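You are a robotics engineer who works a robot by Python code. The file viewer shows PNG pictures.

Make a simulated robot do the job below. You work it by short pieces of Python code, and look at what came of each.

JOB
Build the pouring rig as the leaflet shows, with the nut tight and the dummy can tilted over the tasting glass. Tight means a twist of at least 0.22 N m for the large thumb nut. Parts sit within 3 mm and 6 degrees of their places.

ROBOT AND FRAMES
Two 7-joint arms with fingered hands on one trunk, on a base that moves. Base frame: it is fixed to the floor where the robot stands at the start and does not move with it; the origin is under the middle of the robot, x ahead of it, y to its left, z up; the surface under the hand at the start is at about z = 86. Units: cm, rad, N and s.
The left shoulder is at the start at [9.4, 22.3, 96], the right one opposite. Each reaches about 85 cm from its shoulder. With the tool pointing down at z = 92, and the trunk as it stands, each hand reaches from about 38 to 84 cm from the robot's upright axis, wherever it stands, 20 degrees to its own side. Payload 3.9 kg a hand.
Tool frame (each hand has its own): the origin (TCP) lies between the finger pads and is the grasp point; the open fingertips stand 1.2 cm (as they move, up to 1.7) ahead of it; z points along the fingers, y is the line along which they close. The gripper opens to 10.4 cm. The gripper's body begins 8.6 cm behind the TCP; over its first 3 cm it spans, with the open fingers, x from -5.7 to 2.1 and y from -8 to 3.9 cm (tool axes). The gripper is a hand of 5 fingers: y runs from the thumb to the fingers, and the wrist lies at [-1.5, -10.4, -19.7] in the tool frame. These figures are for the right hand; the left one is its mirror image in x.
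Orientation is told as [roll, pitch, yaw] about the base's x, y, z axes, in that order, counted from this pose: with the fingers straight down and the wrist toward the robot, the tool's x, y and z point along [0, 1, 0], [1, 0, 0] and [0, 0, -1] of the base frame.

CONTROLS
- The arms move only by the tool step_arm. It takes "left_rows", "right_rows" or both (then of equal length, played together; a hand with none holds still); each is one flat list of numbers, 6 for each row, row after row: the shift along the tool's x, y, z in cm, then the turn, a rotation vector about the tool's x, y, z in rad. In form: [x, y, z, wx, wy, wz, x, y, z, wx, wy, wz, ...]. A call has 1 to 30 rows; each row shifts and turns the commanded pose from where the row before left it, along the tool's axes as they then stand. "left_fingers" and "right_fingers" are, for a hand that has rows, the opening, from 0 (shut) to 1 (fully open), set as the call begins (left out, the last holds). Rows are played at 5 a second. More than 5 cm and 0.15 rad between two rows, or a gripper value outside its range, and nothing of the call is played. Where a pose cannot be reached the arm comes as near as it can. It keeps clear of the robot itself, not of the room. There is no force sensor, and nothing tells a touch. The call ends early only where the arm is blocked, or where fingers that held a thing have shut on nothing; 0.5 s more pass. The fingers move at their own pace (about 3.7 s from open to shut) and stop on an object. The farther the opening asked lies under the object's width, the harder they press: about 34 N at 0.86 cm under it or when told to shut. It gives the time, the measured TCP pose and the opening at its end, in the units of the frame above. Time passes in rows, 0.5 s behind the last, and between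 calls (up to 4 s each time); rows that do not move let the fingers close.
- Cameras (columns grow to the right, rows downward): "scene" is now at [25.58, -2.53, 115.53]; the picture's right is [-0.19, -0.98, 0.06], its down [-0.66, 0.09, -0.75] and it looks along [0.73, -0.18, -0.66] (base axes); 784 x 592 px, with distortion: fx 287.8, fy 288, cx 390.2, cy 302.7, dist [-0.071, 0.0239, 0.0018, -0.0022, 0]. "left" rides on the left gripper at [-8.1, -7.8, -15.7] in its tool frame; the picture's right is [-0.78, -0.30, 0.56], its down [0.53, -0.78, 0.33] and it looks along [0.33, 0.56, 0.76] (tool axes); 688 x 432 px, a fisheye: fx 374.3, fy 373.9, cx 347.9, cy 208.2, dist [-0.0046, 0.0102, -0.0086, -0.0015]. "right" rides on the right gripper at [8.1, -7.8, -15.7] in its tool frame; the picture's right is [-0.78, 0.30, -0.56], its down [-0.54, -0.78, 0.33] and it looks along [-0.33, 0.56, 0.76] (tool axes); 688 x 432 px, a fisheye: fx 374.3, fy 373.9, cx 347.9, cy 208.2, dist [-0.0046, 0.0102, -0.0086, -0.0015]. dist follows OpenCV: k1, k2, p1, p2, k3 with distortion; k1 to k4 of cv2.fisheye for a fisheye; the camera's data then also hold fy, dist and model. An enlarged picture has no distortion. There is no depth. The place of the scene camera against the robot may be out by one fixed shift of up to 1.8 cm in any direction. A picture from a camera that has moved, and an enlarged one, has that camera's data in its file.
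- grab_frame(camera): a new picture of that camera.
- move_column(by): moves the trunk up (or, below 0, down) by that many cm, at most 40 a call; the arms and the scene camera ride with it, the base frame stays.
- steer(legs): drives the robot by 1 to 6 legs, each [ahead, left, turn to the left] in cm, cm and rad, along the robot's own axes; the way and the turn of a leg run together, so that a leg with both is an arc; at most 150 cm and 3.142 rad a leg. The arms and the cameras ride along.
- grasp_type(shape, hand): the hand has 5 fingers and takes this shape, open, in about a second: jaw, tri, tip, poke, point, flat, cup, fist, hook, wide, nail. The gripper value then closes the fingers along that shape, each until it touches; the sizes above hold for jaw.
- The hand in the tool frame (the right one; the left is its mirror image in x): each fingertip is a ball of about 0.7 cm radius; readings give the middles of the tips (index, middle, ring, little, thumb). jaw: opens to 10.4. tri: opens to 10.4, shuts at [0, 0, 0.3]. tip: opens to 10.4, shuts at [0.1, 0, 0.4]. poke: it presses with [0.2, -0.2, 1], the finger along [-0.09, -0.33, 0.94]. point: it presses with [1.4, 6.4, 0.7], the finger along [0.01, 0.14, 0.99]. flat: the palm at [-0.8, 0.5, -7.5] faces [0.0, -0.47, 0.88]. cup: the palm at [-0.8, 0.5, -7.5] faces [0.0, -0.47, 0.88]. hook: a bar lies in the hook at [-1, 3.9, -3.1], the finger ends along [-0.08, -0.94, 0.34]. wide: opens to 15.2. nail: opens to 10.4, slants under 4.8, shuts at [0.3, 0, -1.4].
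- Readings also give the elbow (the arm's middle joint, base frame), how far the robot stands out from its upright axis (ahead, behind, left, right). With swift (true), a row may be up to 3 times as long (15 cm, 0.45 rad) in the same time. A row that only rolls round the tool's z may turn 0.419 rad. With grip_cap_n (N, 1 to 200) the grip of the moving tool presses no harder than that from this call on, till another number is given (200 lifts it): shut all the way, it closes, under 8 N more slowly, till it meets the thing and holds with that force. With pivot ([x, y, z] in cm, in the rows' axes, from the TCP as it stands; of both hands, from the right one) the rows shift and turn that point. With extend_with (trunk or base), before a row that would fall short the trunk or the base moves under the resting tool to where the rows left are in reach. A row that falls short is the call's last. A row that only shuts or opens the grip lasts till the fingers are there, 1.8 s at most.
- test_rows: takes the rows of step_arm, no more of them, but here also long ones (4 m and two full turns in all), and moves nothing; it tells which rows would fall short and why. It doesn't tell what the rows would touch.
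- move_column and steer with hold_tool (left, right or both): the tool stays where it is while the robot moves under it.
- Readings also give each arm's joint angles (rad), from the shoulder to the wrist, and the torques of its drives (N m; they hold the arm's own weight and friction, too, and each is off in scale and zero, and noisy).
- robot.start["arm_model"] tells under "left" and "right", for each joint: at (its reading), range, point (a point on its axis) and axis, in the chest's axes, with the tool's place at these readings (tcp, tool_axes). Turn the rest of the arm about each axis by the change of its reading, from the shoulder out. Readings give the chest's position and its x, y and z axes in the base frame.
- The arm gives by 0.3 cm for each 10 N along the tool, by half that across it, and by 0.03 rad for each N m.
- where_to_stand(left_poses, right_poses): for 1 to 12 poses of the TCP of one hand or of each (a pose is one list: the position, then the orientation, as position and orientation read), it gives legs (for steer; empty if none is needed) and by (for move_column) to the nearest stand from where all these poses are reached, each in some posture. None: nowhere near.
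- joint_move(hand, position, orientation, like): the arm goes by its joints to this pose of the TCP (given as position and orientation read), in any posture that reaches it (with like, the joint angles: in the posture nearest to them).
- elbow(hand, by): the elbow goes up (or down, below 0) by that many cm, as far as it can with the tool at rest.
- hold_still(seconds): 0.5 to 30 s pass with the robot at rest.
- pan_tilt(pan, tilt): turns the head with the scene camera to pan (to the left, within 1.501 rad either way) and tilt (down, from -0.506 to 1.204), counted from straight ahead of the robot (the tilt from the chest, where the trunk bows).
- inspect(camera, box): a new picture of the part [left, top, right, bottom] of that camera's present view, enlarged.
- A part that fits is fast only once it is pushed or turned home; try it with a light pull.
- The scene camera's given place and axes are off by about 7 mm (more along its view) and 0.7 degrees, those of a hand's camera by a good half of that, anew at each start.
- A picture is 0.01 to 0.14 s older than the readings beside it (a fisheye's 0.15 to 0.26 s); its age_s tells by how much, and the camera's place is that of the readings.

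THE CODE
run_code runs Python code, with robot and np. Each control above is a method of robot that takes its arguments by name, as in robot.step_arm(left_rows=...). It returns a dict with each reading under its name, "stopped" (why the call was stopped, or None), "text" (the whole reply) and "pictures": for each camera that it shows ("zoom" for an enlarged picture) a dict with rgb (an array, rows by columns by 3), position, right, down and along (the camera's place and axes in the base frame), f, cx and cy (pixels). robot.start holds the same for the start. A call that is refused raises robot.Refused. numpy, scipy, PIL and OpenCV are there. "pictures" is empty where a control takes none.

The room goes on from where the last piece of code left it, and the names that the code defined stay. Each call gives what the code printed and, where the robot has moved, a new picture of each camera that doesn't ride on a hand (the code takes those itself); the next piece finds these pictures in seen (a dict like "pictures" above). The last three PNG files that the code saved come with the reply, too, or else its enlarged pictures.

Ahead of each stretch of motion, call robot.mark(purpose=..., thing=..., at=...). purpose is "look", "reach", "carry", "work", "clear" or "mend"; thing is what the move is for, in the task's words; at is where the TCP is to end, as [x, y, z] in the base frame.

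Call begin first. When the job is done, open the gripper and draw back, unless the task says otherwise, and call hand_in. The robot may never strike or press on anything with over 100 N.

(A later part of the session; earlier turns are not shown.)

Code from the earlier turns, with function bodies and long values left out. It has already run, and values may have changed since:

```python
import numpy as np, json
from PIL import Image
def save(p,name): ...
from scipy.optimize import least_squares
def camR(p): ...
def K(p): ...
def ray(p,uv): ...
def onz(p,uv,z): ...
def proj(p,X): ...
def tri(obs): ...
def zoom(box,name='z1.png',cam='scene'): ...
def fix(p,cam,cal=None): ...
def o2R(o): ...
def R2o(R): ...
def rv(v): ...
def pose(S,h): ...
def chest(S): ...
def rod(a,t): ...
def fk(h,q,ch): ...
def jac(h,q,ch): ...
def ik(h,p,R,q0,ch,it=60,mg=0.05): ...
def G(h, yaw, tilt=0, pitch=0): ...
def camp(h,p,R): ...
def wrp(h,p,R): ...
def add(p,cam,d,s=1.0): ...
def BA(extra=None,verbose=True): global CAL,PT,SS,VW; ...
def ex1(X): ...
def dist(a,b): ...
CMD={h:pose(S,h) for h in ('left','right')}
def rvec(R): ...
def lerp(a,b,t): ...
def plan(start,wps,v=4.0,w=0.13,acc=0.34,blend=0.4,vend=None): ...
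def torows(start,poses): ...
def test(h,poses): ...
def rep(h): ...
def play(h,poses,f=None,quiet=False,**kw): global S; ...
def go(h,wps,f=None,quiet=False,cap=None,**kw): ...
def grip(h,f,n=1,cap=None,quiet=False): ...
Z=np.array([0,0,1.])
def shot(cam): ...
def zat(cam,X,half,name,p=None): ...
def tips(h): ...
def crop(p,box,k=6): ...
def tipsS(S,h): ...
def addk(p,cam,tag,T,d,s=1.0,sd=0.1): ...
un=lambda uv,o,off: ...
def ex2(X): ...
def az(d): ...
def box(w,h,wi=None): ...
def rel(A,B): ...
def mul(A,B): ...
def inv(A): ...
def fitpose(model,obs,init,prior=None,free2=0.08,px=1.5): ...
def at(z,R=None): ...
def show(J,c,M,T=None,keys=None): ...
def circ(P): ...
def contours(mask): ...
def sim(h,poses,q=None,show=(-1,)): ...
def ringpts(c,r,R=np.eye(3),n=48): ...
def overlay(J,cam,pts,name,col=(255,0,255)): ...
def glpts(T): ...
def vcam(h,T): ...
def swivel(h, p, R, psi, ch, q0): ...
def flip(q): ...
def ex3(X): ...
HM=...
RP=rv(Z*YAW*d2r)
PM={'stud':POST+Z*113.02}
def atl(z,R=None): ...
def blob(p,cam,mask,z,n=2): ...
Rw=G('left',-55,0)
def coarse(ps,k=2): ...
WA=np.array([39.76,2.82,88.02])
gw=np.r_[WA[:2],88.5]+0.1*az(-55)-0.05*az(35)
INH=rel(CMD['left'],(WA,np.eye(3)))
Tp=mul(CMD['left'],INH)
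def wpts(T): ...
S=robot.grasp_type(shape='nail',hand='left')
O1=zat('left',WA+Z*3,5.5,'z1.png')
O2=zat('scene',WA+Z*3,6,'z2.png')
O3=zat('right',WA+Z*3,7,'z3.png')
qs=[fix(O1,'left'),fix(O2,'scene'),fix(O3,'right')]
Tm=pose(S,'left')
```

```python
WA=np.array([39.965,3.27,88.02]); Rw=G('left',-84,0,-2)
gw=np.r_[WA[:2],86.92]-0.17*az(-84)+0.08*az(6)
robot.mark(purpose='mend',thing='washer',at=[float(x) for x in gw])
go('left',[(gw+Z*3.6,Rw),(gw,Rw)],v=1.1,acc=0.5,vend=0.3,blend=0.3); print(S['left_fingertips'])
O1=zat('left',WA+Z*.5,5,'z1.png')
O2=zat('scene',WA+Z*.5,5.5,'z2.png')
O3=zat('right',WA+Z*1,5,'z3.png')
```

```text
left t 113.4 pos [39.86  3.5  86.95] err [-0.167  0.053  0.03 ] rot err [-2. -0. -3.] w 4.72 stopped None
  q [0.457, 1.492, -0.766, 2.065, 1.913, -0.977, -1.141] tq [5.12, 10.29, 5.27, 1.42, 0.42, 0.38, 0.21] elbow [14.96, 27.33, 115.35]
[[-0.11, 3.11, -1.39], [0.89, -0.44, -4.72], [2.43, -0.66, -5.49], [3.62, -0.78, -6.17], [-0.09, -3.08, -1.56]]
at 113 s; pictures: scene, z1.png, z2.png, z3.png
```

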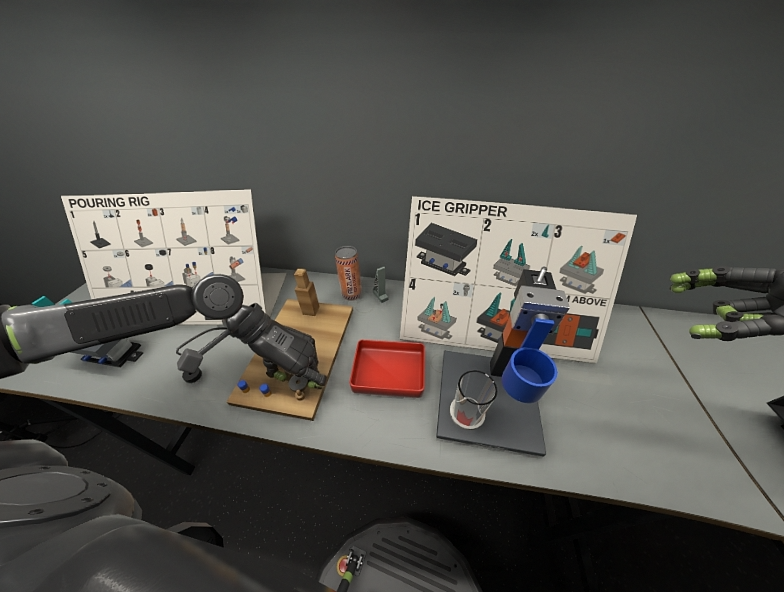

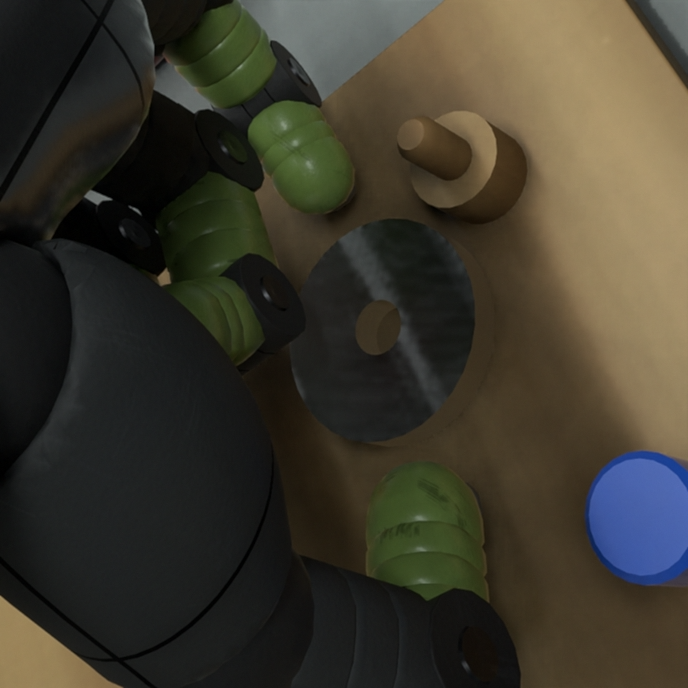

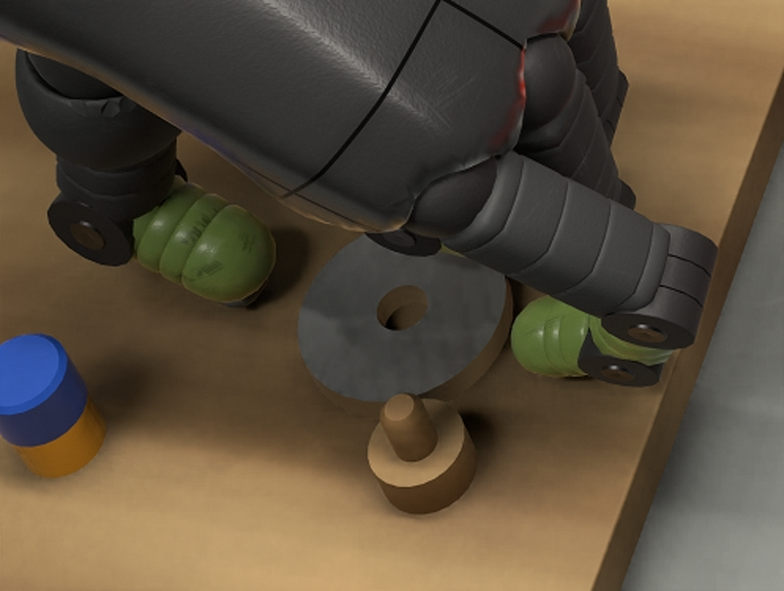

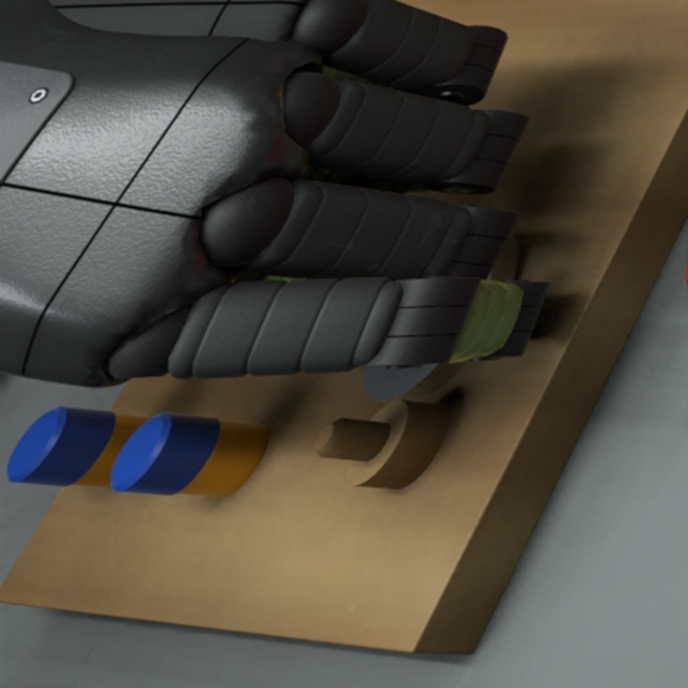

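```python
gw=gw-0.1*Z
play('left',[(gw,Rw)]*3,f=0,grip_cap_n=5); print(S['left_fingertips'])
O1=zat('left',WA+Z*.5,4,'z1.png')
O2=zat('scene',WA+Z*.5,5,'z2.png')
```

```text
left t 114.5 pos [40.04  3.47 86.81] err [ 0.013  0.023 -0.01 ] rot err [-2. -0. -1.] w 3.15 stopped None
  q [0.456, 1.489, -0.766, 2.061, 1.911, -0.977, -1.143] tq [4.92, 10.58, 5.14, 1.55, 0.33, 0.34, 0.22] elbow [14.84, 27.7, 115.15]
[[-0.09, 2.12, -1.43], [0.92, -0.41, -4.85], [2.54, -0.71, -5.63], [3.62, -0.78, -6.17], [-0.11, -2.49, -1.47]]
at 114 s; pictures: scene, z1.png, z2.png
```

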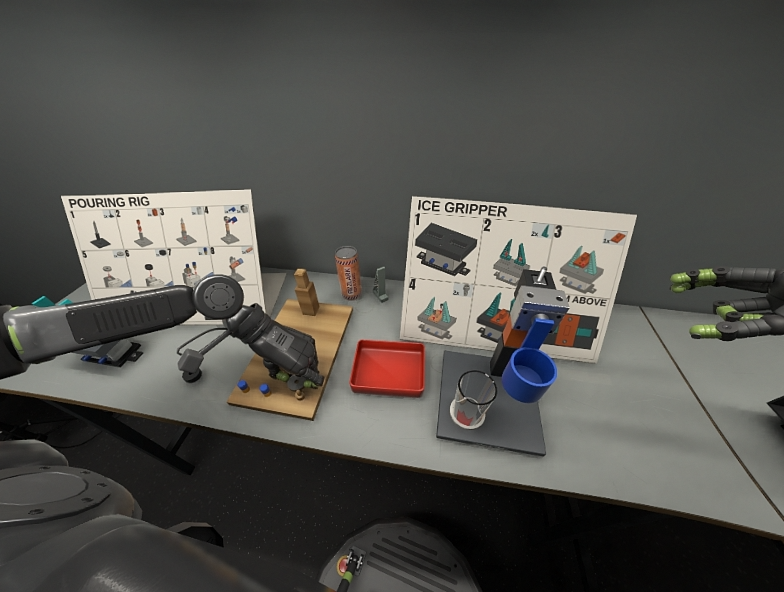

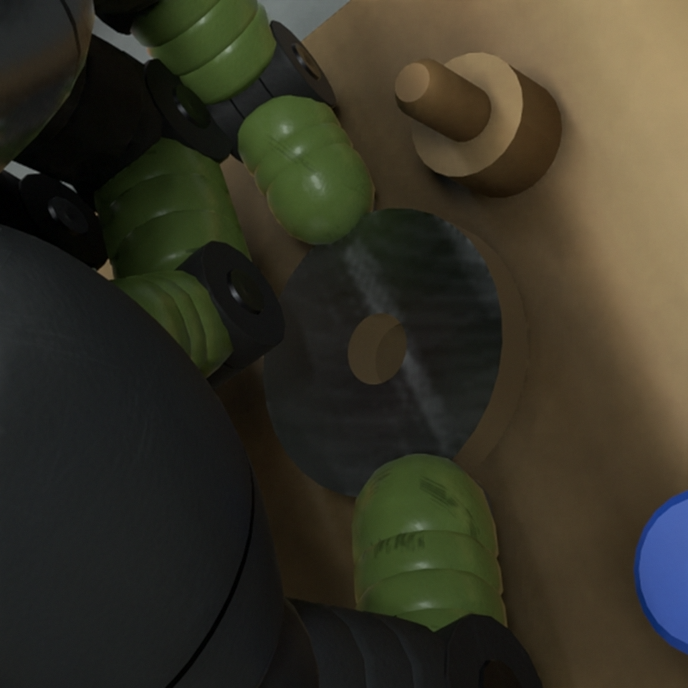

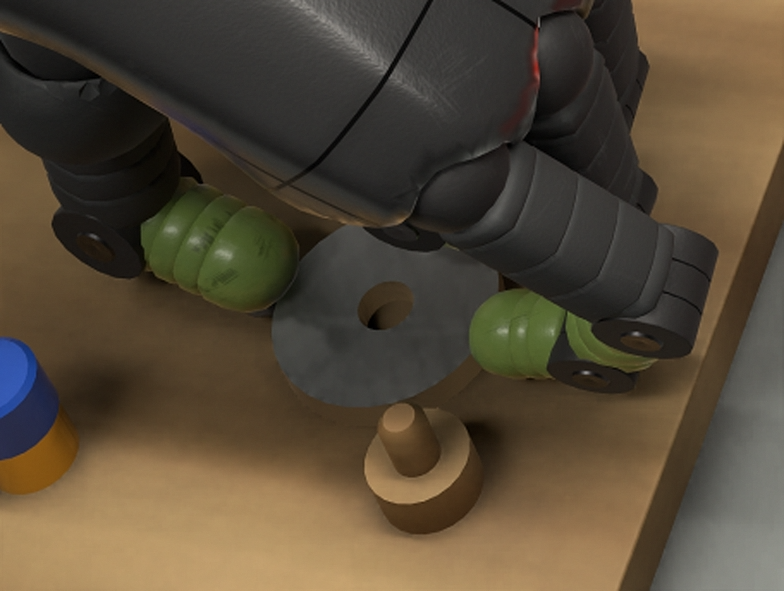

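```python
INH=rel(CMD['left'],(WA+[0,0.2,0],np.eye(3)))
robot.mark(purpose='carry',thing='washer',at=[55.6,-32.6,110.5])
st_=go('left',[(gw+Z*2.8,Rw)],v=0.8,acc=0.4); print(S['left_fingertips'])
if st_: CMD['left']=pose(S,'left')
Tp=mul(CMD['left'],INH)
O1=zat('left',Tp[0],4,'z1.png')
O2=zat('scene',Tp[0]-Z*.5,5,'z2.png')
overlay(O1,'left',wpts(Tp),'z1.png'); overlay(O2,'scene',wpts(Tp),'z2.png')
```

```text
left t 116.0 pos [39.88  3.49 89.59] err [-0.147  0.043 -0.03 ] rot err [-2. -2. -1.] w 2.88 stopped None
  q [0.489, 1.527, -0.728, 2.093, 1.955, -1.018, -1.114] tq [5.72, 10.66, 5.49, 1.46, 0.58, 0.33, 0.15] elbow [14.66, 27.4, 116.29]
[[-0.2, 2.13, -1.34], [0.91, -0.28, -5.72], [2.43, -0.64, -6.4], [3.56, -0.63, -6.97], [-0.15, -2.36, -1.52]]
at 116 s; pictures: scene, z1.png, z2.png
```

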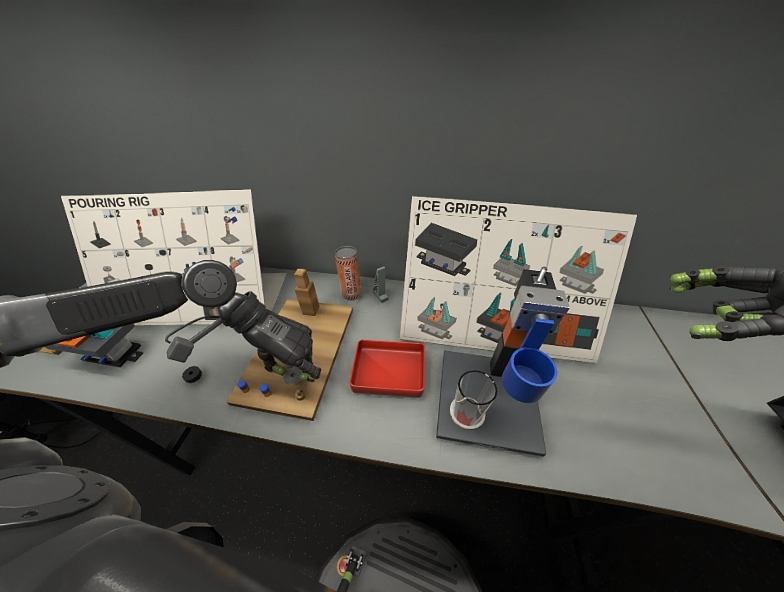

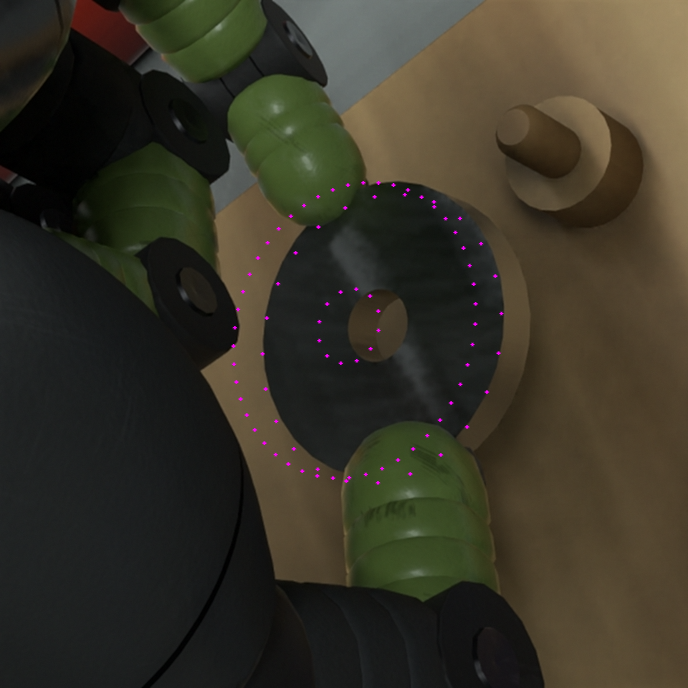

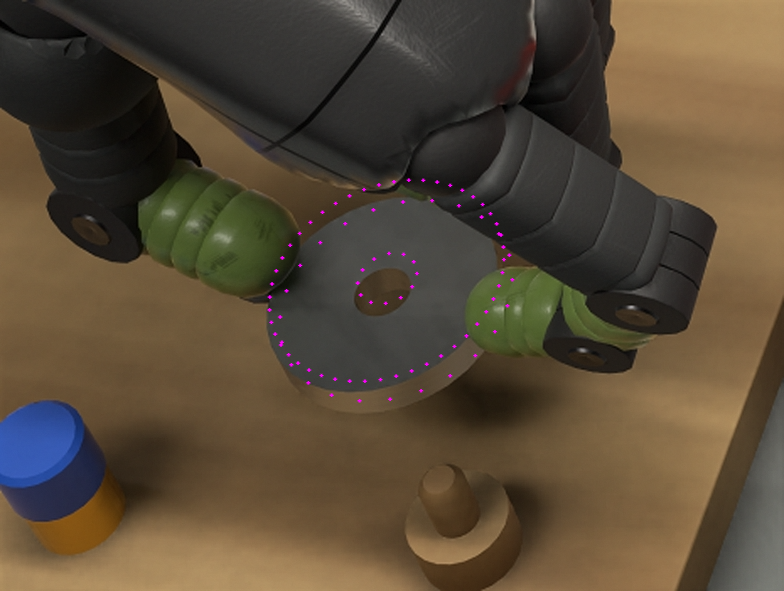

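```python
def fitdisc(obs,init,free2=0.08,tilt_sd=0.3):
    # obs: (pic,cam,[(r,dz,[uv...]),...],{static:uv}); points lie on circles of radius r, dz along the axis
    KP={**PT,**PM}
    def res(x):
        R=rv(np.r_[x[3:5],0])@init[1]; t=init[0]+x[:3]; n=R[:,2]; r=[]
        for j,(p,cam,cs,stt) in enumerate(obs):
            q=fix(p,cam); q['position']=q['position']-x[5+3*j:8+3*j]; o=q['position']
            for rad,dz,uv in cs:
                c=t+n*dz
                if rad==0: r+=list((proj(q,c)-uv)/1.2); continue
                d=ray(q,uv); X=o+d*(((c-o)@n)/(d@n))[:,None]; v=X-c; Y=c+v/np.linalg.norm(v,axis=1)[:,None]*rad
                r+=list(np.sign(np.linalg.norm(v,axis=1)-rad)*np.linalg.norm(proj(q,Y)-np.array(uv),axis=1)/2.0)
            for k,uv in stt.items(): r+=list((proj(q,KP[k])-uv)/1.2)
        return r+list(x[5:]/free2)+list(x[3:5]/tilt_sd)
    s=least_squares(res,np.zeros(5+3*len(obs))); x=s.x; sd=np.sqrt(np.diag(np.linalg.inv(s.jac.T@s.jac)))
    t,R=init[0]+x[:3],rv(np.r_[x[3:5],0])@init[1]
    print('fit',t,'axis',R[:,2],'rms',np.sqrt(np.mean(s.fun**2)).round(2),'max',abs(s.fun).max().round(1),'cam offs',x[5:].round(2),'sd',sd[:5].round(3))
    return t,R
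T=fitdisc([(O1,'left',[(0,0,(377.5,325.5)),(1.8,0,[(263,345),(275,280),(300,230),(385,181),(450,200),(490,250),(503,310),(492,375),(470,420),(330,466),(285,420)])],dict(peg=(513,127))),
 (O2,'scene',[(0,0,(382.5,292)),(1.8,0,[(267,325),(285,368),(340,391),(400,383),(455,352),(495,250),(370,200),(320,227)])],dict(peg=(436,480)))],Tp)
INH=rel(CMD['left'],T); print(INH[0])
box_w=[262,185,392,315]
a=zoom(box_w,'z1.png','left')
O3=zat('right',T[0],4,'z3.png')
st_=go('left',[(gw+[2.5,0,8],Rw)],v=2,acc=0.4); print(S['left_fingertips'])
b=zoom(box_w,'z2.png','left')
```

```text
fit [39.797  3.479 90.627] axis [0.018 0.038 0.999] rms 0.56 max 1.4 cam offs [-0.07  0.03 -0.09 -0.    0.01  0.03] sd [0.02  0.016 0.029 0.011 0.011]
[-0.226 -0.09  -1.005]
left t 118.0 pos [42.56  3.31 94.6 ] err [ 0.033 -0.137 -0.22 ] rot err [-4. -0. -1.] w 2.88 stopped None
  q [0.614, 1.452, -0.635, 2.047, 1.969, -1.215, -1.011] tq [5.72, 9.82, 5.64, 0.86, 0.46, 0.46, 0.12] elbow [15.87, 27.18, 115.21]
[[-0.2, 2.13, -1.34], [0.91, -0.28, -5.72], [2.43, -0.64, -6.4], [3.56, -0.63, -6.97], [-0.15, -2.36, -1.52]]
at 118 s; pictures: scene, z1.png, z3.png, z2.png
```

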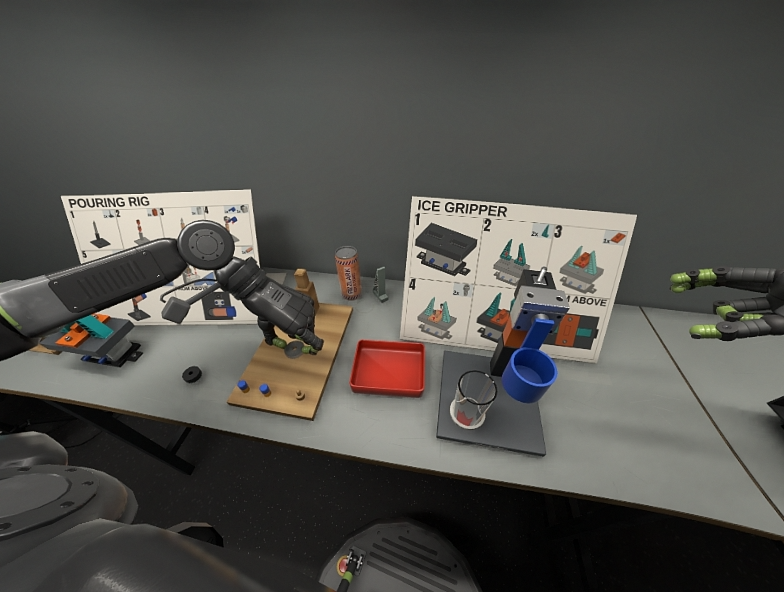

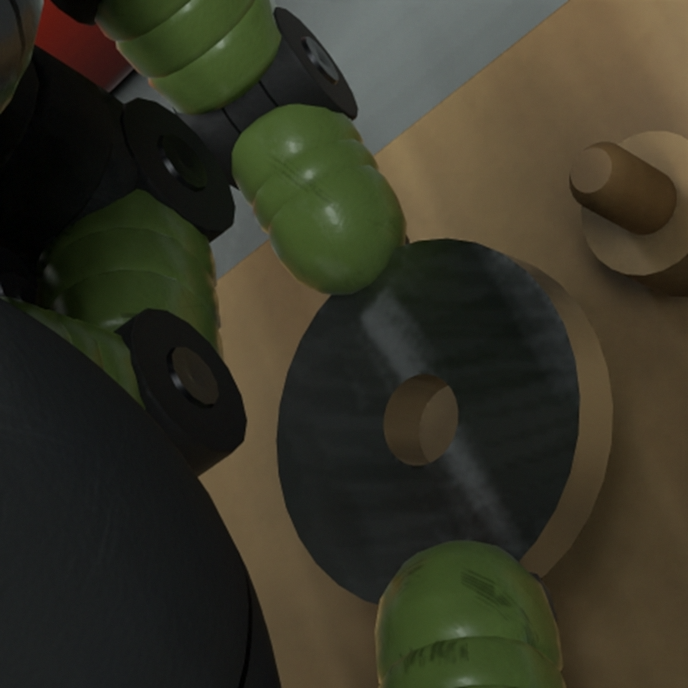

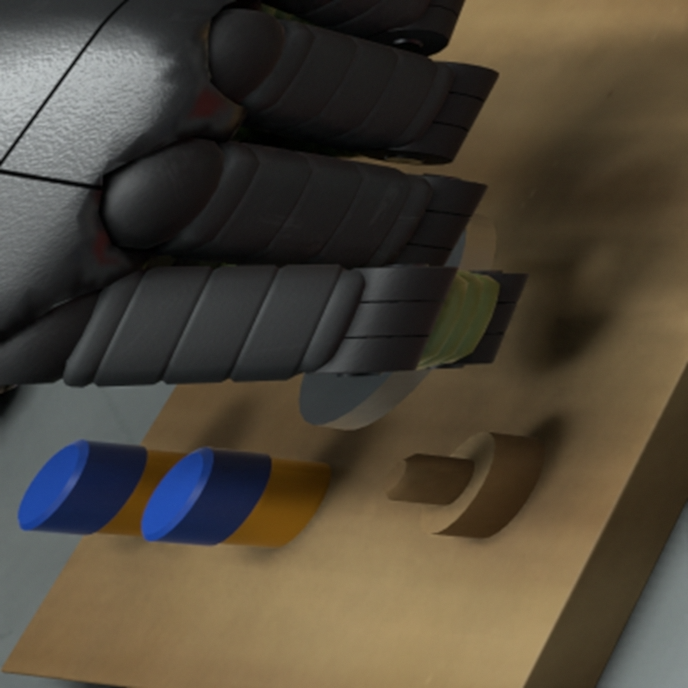

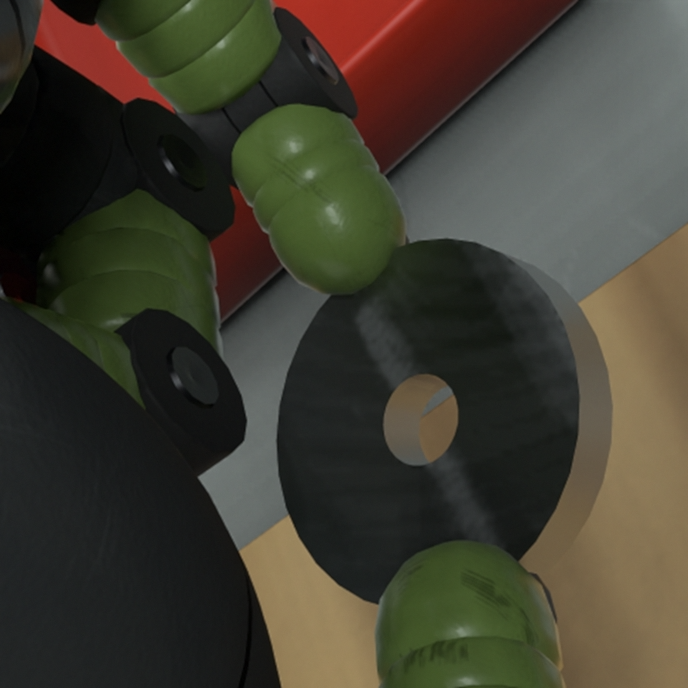

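```python
POST=np.array([55.63,-32.75,0])
PM={'stud':POST+Z*113.055}
for k,(sx,sy) in dict(BL=(1,1),BR=(1,-1),FR=(-1,-1),FL=(-1,1)).items():
    PM['pt'+k]=POST+RP@[sx*.79,sy*.79,110.84]
# the head as it sits on the post, from the scene and the right camera
Q1=zat('scene',POST+[-2.5,0,110.5],5.5,'q1.png'); Q2=zat('right',POST+[-2,0,110],6,'q2.png')
Th=(POST+Z*110.93,RP)
hov=atl(114.45,np.eye(3))
ps=plan(CMD['left'],[(np.array([50,-6,115.]),hov[1]),(hov[0]+Z*3.5+[0,4,0],hov[1]),(hov[0]+Z*1.5,hov[1]),hov],v=3.4,acc=0.25)
r=test('left',ps+[atl(111.5,np.eye(3))]); assert r['text'].startswith('every row is in reach')
st_=play('left',ps); print(S['left_fingertips'])
Tp=mul(CMD['left'],INH)
J1=zat('left',POST+[-1.2,0,112.8],4.8,'z1.png')
J2=zat('scene',POST+[-1.5,0,112.5],5,'z2.png')
J3=zat('right',POST+[-0.5,0,112.5],4.5,'z3.png')
for J,c in ((J1,'left'),(J2,'scene'),(J3,'right')): print(c,proj(fix(J,c),Tp[0]).round(0)); show(J,c,HM,Th,['holeL','holeR','bBL','bBR']); show(J,c,PM)
```

```text
20 rows: every row is in reach
left fingertips at the last pose, as now bent (base frame): [[55.8, -34.9, 111.6], [56.6, -32.8, 116.1], [58.2, -32.4, 116.8], [59.2, -32.3, 117.4], [55.3, -30.5, 112.1]]
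left t 122.3 pos [ 56.  -33.  113.4] err [ 0.122 -0.258 -0.047] rot err [4. 4. 0.] w 2.88 stopped None
  q [1.559, 0.185, -0.97, 1.422, 1.553, -1.587, -0.248] tq [15.15, -0.02, 5.81, 1.75, -0.02, 0.75, 0.27] elbow [44.24, -1.01, 118.18]
[[-0.14, 2.11, -1.37], [0.91, -0.28, -5.72], [2.49, -0.57, -6.39], [3.56, -0.63, -6.97], [-0.07, -2.34, -1.39]]
left [205. 340.]
{'holeL': (575, 342), 'holeR': (452, 141), 'bBL': (281, 538), 'bBR': (190, 328)}
{'stud': (256, 351), 'ptBL': (310, 434), 'ptBR': (272, 351), 'ptFR': (344, 301), 'ptFL': (386, 385)}
scene [430. 145.]
{'holeL': (270, 452), 'holeR': (527, 480), 'bBL': (211, 232), 'bBR': (452, 255)}
{'stud': (398, 216), 'ptBL': (292, 287), 'ptBR': (390, 297), 'ptFR': (408, 357), 'ptFL': (307, 346)}
right [311. 230.]
{'holeL': (291, 534), 'holeR': (438, 515), 'bBL': (467, 254), 'bBR': (608, 224)}
{'stud': (384, 272), 'ptBL': (481, 301), 'ptBR': (538, 290), 'ptFR': (495, 365), 'ptFL': (437, 375)}
at 122 s; pictures: scene, z1.png, z2.png, z3.png
```

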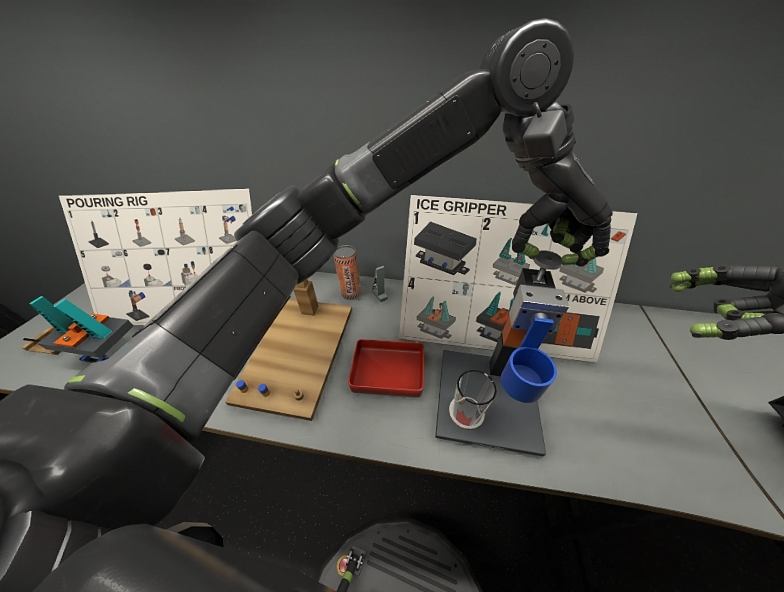

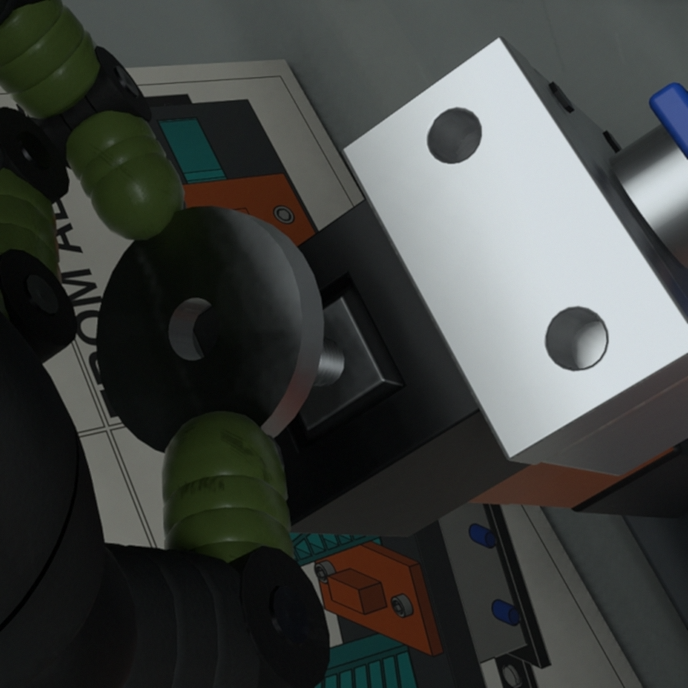

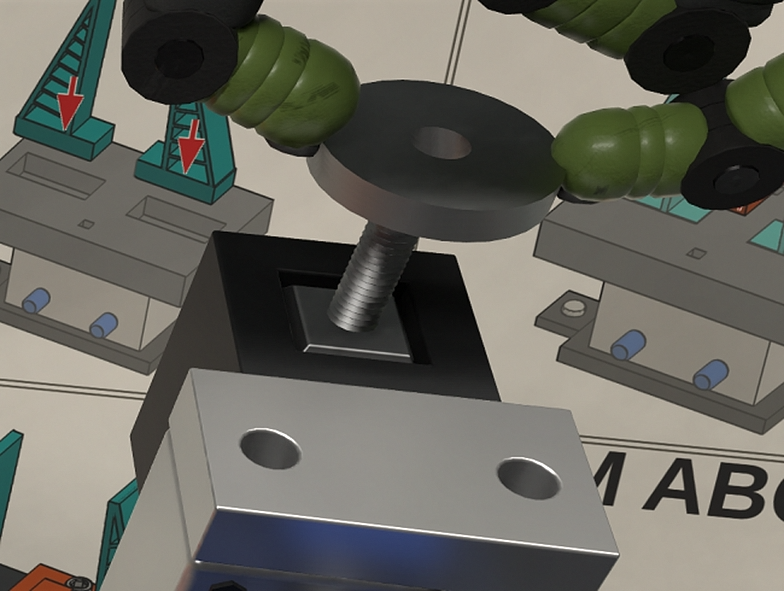

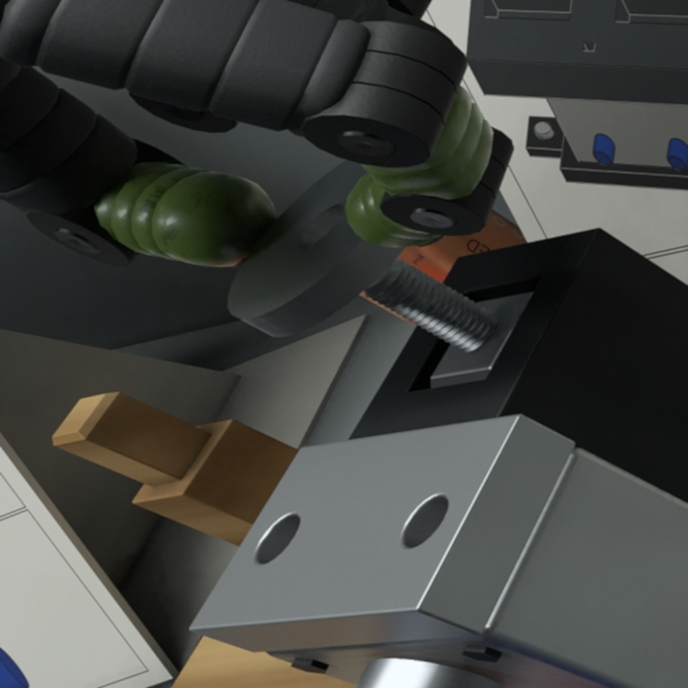

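```python
Th=fitpose(HM,[(J1,'left',dict(holeL=(577,338.5),holeR=(455,135),hBL=(509,459),hBR=(344,150),hFR=(499,38),ptFL=(385,379),ptFR=(341,296))),
 (J2,'scene',dict(holeL=(270.5,448.5),holeR=(529,478),hBL=(191,368),hBR=(571,409),hFL=(216,507),hFR=(619,554),bBL=(213,230),bBR=(456,254),ptFL=(309,345),ptFR=(410,356))),
 (J3,'right',dict(holeL=(278,538),holeR=(425,520),hBR=(520,414),hFR=(419,609),hFL=(190,629),bBR=(598,228),bBL=(457,259),ptFL=(431,378),ptFR=(488,368)))],Th)
for k,v in HM.items(): PM['P'+k]=Th[0]+Th[1]@v
print(PM['PholeL'],PM['PholeR'])
T=fitdisc([(J1,'left',[(0,0,(193.5,330)),(1.8,0,[(97,345),(107,285),(210,207),(262,228),(302,320),(285,390),(130,425)])],dict(PholeL=(577,338.5),PholeR=(455,135),ptFL=(385,379),PhBL=(509,459),PhBR=(344,150))),
 (J2,'scene',[(0,0,(442,143)),(1.8,0,[(410,80),(470,86),(530,115),(553,138),(345,172),(400,196),(480,207),(540,197)])],dict(PbBL=(213,230),PbBR=(456,254),ptFL=(309,345),ptFR=(410,356))),
 (J3,'right',[(0,0,(320,226))],dict(PbBR=(598,228),PbBL=(457,259),ptFL=(431,378),ptFR=(488,368)))],Tp)
print('bottom',T[0]-0.6*T[1][:,2]-POST)
```

```text
fit [ 55.591 -32.722 110.972] rpy deg [ 0.02 -0.01  8.49] rms 0.72 max 2.0 cam offs [-0.01 -0.09  0.    0.03 -0.03  0.03 -0.06  0.1   0.02] sd [0.01 0.01 0.02] [0.2 0.2 0.1]
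[ 51.546 -31.422 111.093] [ 52.118 -35.18  111.097]
fit [ 55.822 -32.895 114.379] axis [0.022 0.052 0.998] rms 0.82 max 2.2 cam offs [-0.01 -0.1  -0.02  0.02 -0.03  0.02 -0.08  0.08  0.03] sd [0.014 0.012 0.014 0.011 0.008]
bottom [  0.179  -0.177 113.78 ]
at 122 s; pictures: none, as the robot has not moved
```

```python
INH=rel(CMD['left'],T)
bot=T[0]-0.6*T[1][:,2]
p0,Rr=CMD['left']
go('left',[(p0+(POST+Z*113.2-bot),Rr)],v=0.35,acc=0.6)
Tp=mul(CMD['left'],INH)
J1=zat('left',POST+[-1.2,0,112.8],4.8,'z1.png')
J2=zat('scene',POST+[-1.5,0,112.5],5,'z2.png')
J3=zat('right',POST+[-0.5,0,112.5],4.5,'z3.png')
for J,c in ((J1,'left'),(J2,'scene'),(J3,'right')): print(c,proj(fix(J,c),Tp[0]).round(0)); show(J,c,PM,None,['PholeL','PholeR','PbBL','PbBR'])
```

```text
left t 123.8 pos [ 55.59 -32.69 112.83] err [-0.109 -0.124 -0.037] rot err [ 5.  2. -0.] w 2.89 stopped None
  q [1.545, 0.197, -0.972, 1.45, 1.55, -1.583, -0.239] tq [16.39, 0.12, 5.76, 1.59, 0.11, 0.57, 0.27] elbow [44.56, -0.57, 117.41]
left [234. 349.]
{'PholeL': (581, 346), 'PholeR': (462, 145), 'PbBL': (289, 540), 'PbBR': (202, 332)}
scene [412. 178.]
{'PholeL': (267, 450), 'PholeR': (525, 479), 'PbBL': (210, 230), 'PbBR': (451, 255)}
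right [345. 250.]
{'PholeL': (286, 535), 'PholeR': (432, 517), 'PbBL': (464, 255), 'PbBR': (605, 225)}
at 124 s; pictures: scene, z1.png, z2.png, z3.png
```

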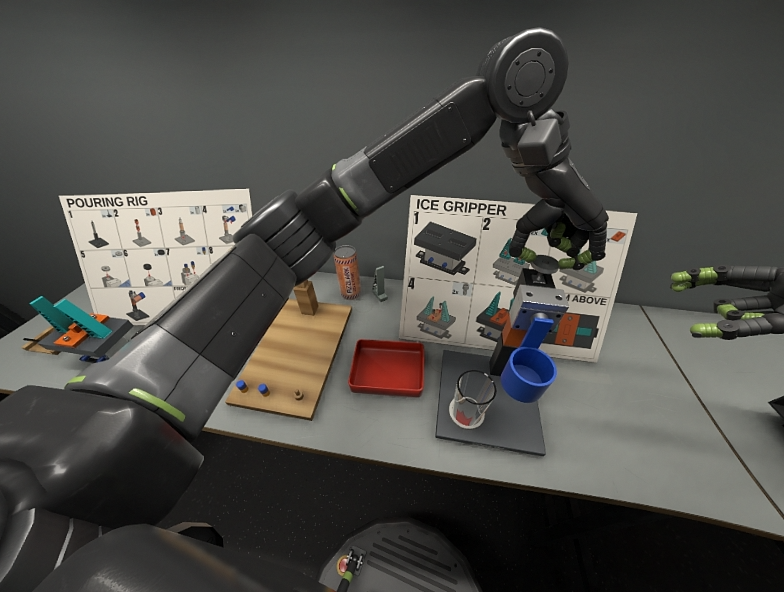

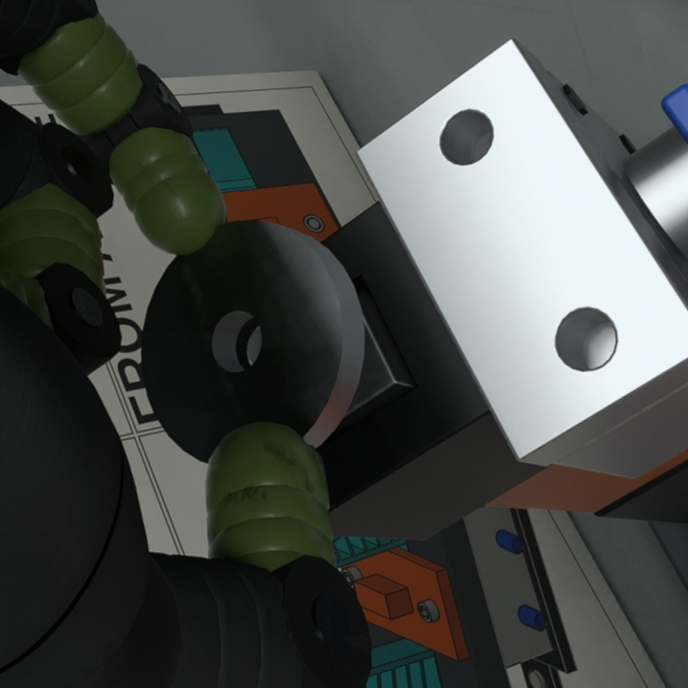

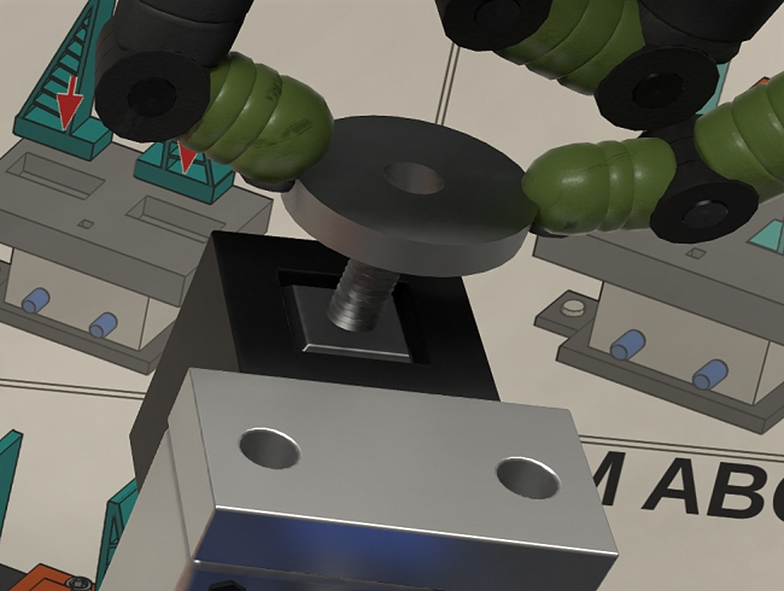

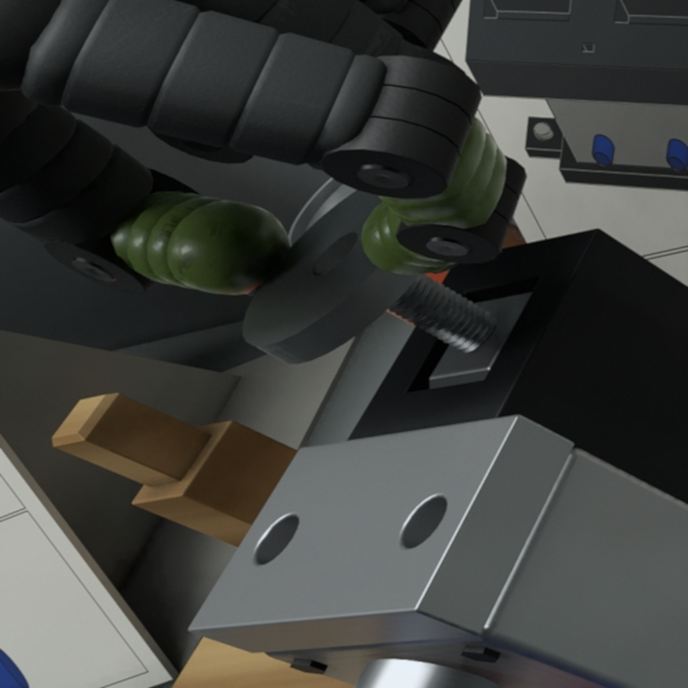

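```python
p0,Rr=CMD['left']
st_=go('left',[(p0-Z*2.0,Rr)],v=0.5,acc=0.5); print(S['left_fingertips'])
Tp=mul(CMD['left'],INH)
J1=zat('left',POST+[-1.2,0,112.0],4.8,'z1.png')
J2=zat('scene',POST+[-1.5,0,112.0],5,'z2.png')
for J,c in ((J1,'left'),(J2,'scene')): print(c,proj(fix(J,c),Tp[0]).round(0)); show(J,c,PM,None,['PholeL','PholeR','stud'])
```

```text
t: 125.8
left_position: [55.74, -32.62, 111.23]
left_orientation: [0.019, 0.072, -1.463]
left_grip_width: 2.2
left_shape: nail
left_fingertips: [[-0.3, 1.4, -1.49], [0.9, -0.24, -5.77], [2.49, -0.57, -6.39], [3.56, -0.63, -6.97], [-0.22, -2.13, -1.41]]
left_joint angles: [1.51, 0.209, -0.981, 1.471, 1.531, -1.562, -0.244]
left_joint torques: [14.52, -1.16, 5.15, 2.22, 0.35, 0.91, 0.26]
left_elbow: [44.36, 0.24, 116.14]
right_position: [56.94, -52.12, 111.03]
right_orientation: [1.046, -0.001, -0.085]
right_grip_width: 8.24
right_shape: tri
right_fingertips: [[0.91, 4.82, 0.44], [-0.74, 4.83, 0.49], [-2.59, -0.69, -5.57], [-3.63, -0.75, -6.22], [-0.04, -4.91, 0.29]]
right_joint angles: [-0.737, 1.744, 0.735, 1.965, -0.833, 0.412, -2.616]
right_joint torques: [9.4, 7.39, 5.53, 0.07, 0.09, -0.6, 0.11]
right_elbow: [17.72, -81.73, 122.05]
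left joints allow a turn about the tool's z of: [1.222, -2.793]
trunk travel left (down, up): [-29.7, 9.5]
robot x, y, heading: [10.03, -27.23, -0.001]
stands out: [54.2, 36.9, 34.9, 61.5]
chest position: [7.91, -27.55, 118.27]
chest axes: [[0.9994, -0.0043, -0.0351], [0.0043, 1.0, 0.0013], [0.0351, -0.0014, 0.9994]]
head pan, tilt: [0.351, 0.75]
stopped in row 5 (left hand): the held thing left the tool; the commanded pose is now the measured one
left t 125.8 pos [ 55.74 -32.62 111.23] err [ 0.041 -0.054  0.363] rot err [0. 3. 2.] w 2.2 stopped stopped in row 5 (left hand): the held thing left the tool; the commanded pose is now the measured one
  q [1.51, 0.209, -0.981, 1.471, 1.531, -1.562, -0.244] tq [14.52, -1.16, 5.15, 2.22, 0.35, 0.91, 0.26] elbow [44.36, 0.24, 116.14]
[[-0.3, 1.4, -1.49], [0.9, -0.24, -5.77], [2.49, -0.57, -6.39], [3.56, -0.63, -6.97], [-0.22, -2.13, -1.41]]
left [283. 362.]
{'PholeL': (564, 339), 'PholeR': (446, 135), 'stud': (235, 348)}
scene [375. 251.]
{'PholeL': (274, 427), 'PholeR': (535, 456), 'stud': (406, 190)}
at 129 s; pictures: scene, z1.png, z2.png
```

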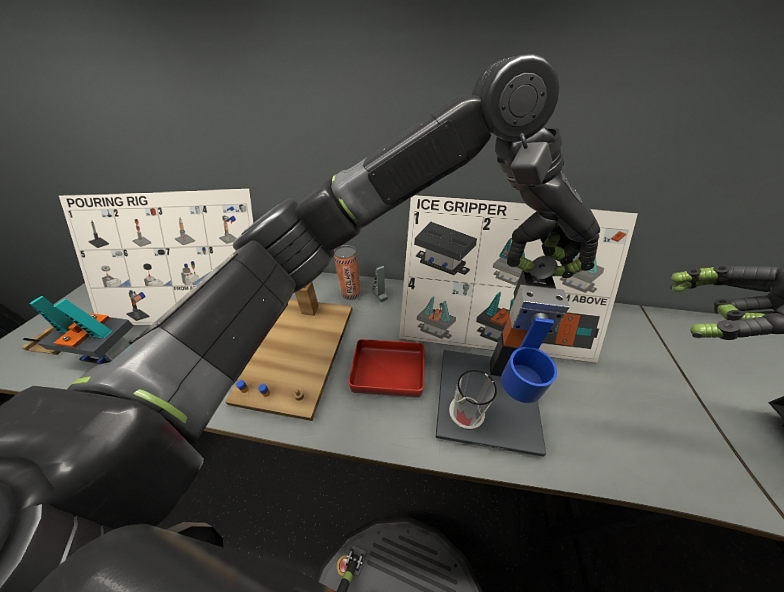

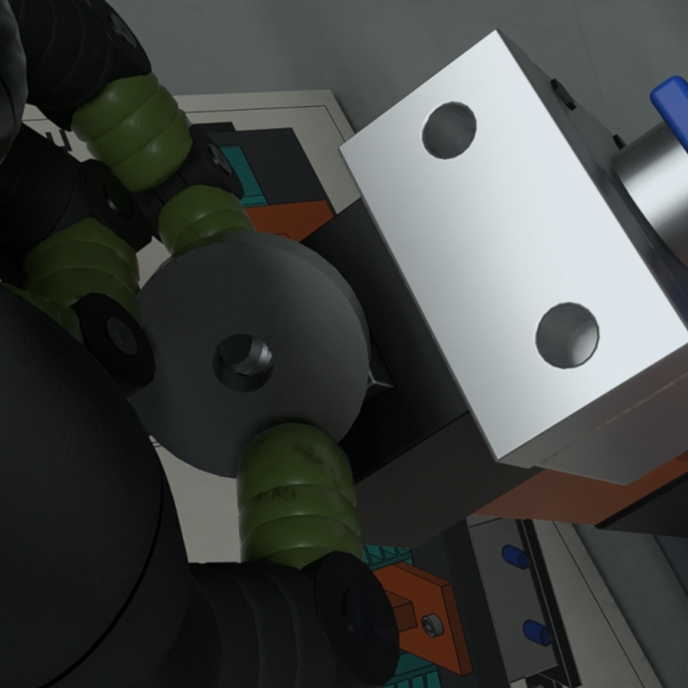

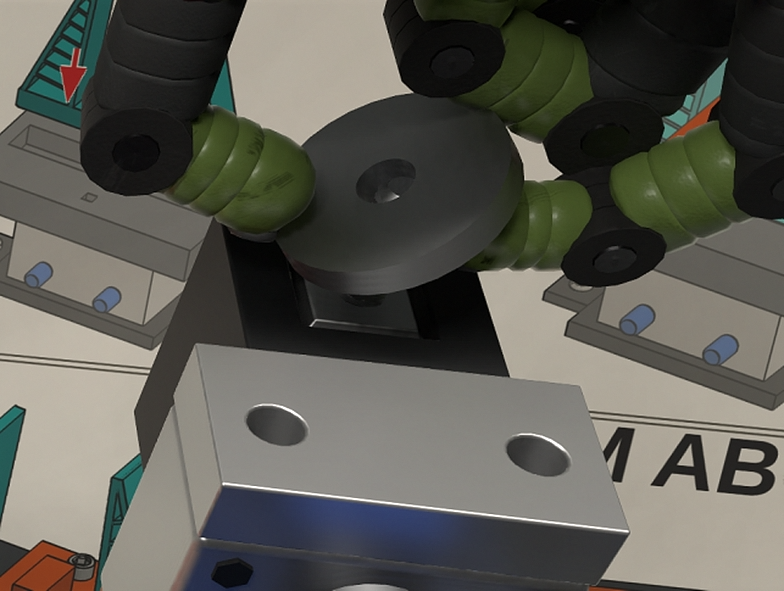

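```python
CMD['left']=pose(S,'left')
J1=zat('left',POST+[0,0,112.8],2.8,'z1.png')
J2=zat('scene',POST+[0,0,112.6],3,'z2.png')
J3=zat('right',POST+[0,0,112.5],3.5,'z3.png')
def bright(J,name,g=0.6): Image.fromarray((255*(J['rgb']/255.)**g).astype(np.uint8)).save(name)
for J,c,n in ((J1,'left','z1.png'),(J2,'scene','z2.png'),(J3,'right','z3.png')): bright(J,n); show(J,c,PM,None,['stud','ptFL','ptFR'])
```

```text
{'stud': (329, 328), 'ptFL': (574, 393), 'ptFR': (504, 245)}
{'stud': (407, 257), 'ptFL': (252, 480), 'ptFR': (424, 498)}
{'stud': (345, 301), 'ptFL': (416, 439), 'ptFR': (494, 425)}
at 135 s; pictures: z1.png, z2.png, z3.png
```

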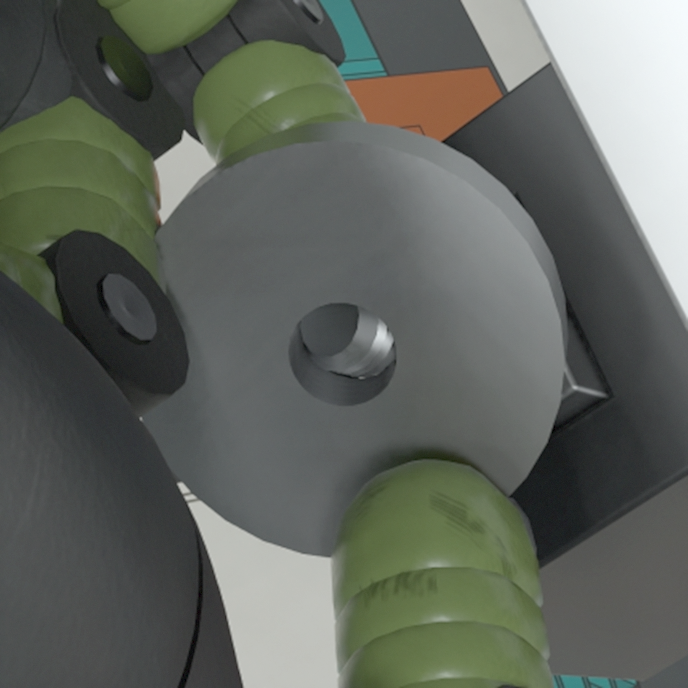

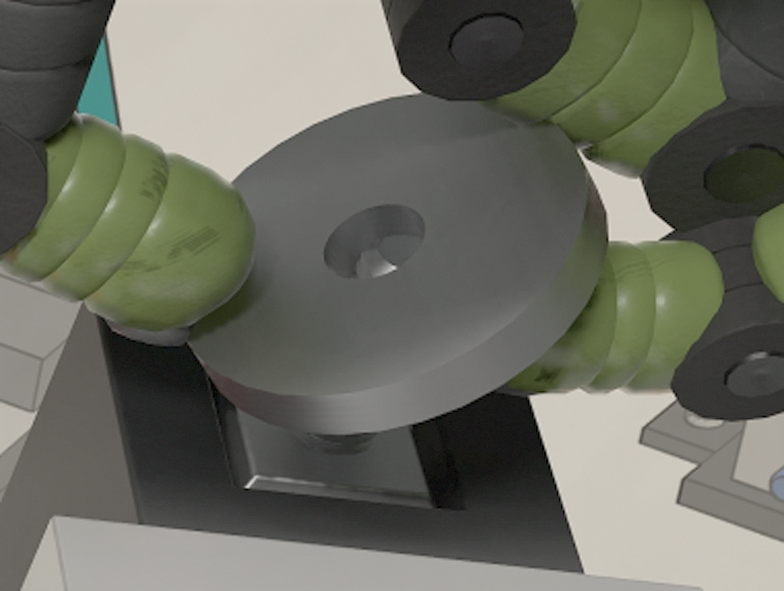

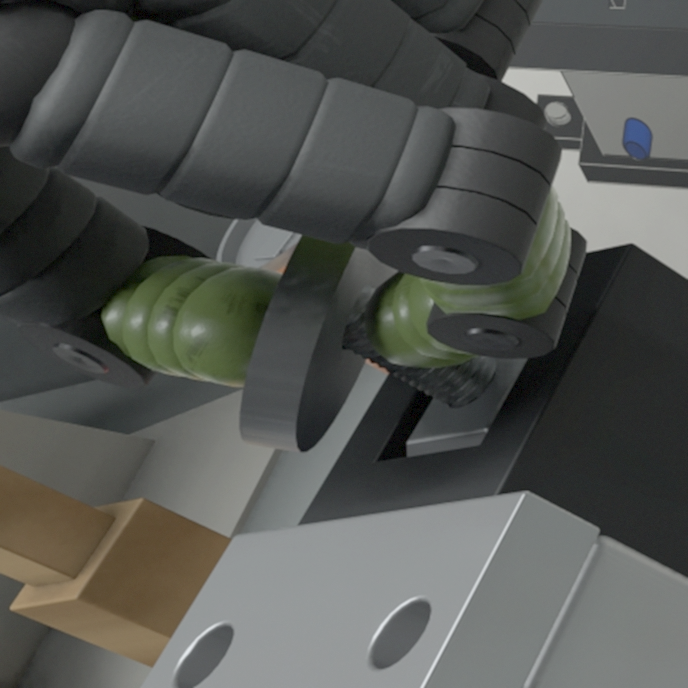

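```python
Ti=(POST+[-0.1,0.2,113.2],rv([-0.5,-0.3,0]))
T=fitdisc([(J1,'left',[(0,0,(343,354)),(1.8,0,[(160,228),(215,168),(300,141),(400,152),(490,205),(548,290),(562,380),(540,465),(325,555),(250,535),(180,482),(143,420)])],dict(ptFL=(573,392),ptFR=(503,244))),
 (J2,'scene',[(0,0,(374.5,242)),(1.8,0,[(235,180),(310,122),(410,94),(575,148),(587,195),(560,265),(480,342),(390,385),(300,396),(220,375),(188,340)])],dict(ptFL=(254,477),ptFR=(425,495)))],Ti,tilt_sd=1)
n=T[1][:,2]; dnh=np.r_[n[:2],0]/np.linalg.norm(n[:2]); u=-Z+n*n[2]; u/=np.linalg.norm(u)
print('tilt',np.degrees(np.arccos(n[2])),'down-slope az',np.degrees(np.arctan2(n[1],n[0])))
for nm,X in dict(top=T[0],com=T[0]-.3*n,lowtop=T[0]+.46*u,lowbot=T[0]-.6*n+.46*u,hightop=T[0]-.46*u,highbot=T[0]-.6*n-.46*u,rimlowtop=T[0]+1.8*u,rimlowbot=T[0]+1.8*u-.6*n).items():
    d=X-PM['stud']; print(nm,round(d@dnh,2),round(d[2],2),'side',round(d@np.cross(Z,dnh),2))
print(tips('left')-PM['stud'])
overlay(J3,'right',wpts(T),'z3.png')
```

```text
fit [ 55.427 -32.376 113.267] axis [-0.203  0.606  0.769] rms 0.89 max 2.7 cam offs [-0.01 -0.    0.03  0.03 -0.01  0.01] sd [0.019 0.01  0.021 0.01  0.007]
tilt 39.71939962997415 down-slope az 108.48221589590284
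top 0.42 0.21 side 0.07
com 0.23 -0.02 side 0.07
lowtop 0.77 -0.08 side 0.07
lowbot 0.39 -0.54 side 0.07
hightop 0.07 0.51 side 0.07
highbot -0.32 0.04 side 0.07
rimlowtop 1.8 -0.94 side 0.07
rimlowbot 1.42 -1.4 side 0.07
[[-0.055 -1.4   -0.446]
 [ 0.915  0.039  3.963]
 [ 2.453  0.49   4.635]
 [ 3.504  0.62   5.238]
 [-0.353  2.115 -0.27 ]]
at 135 s; pictures: z3.png
```

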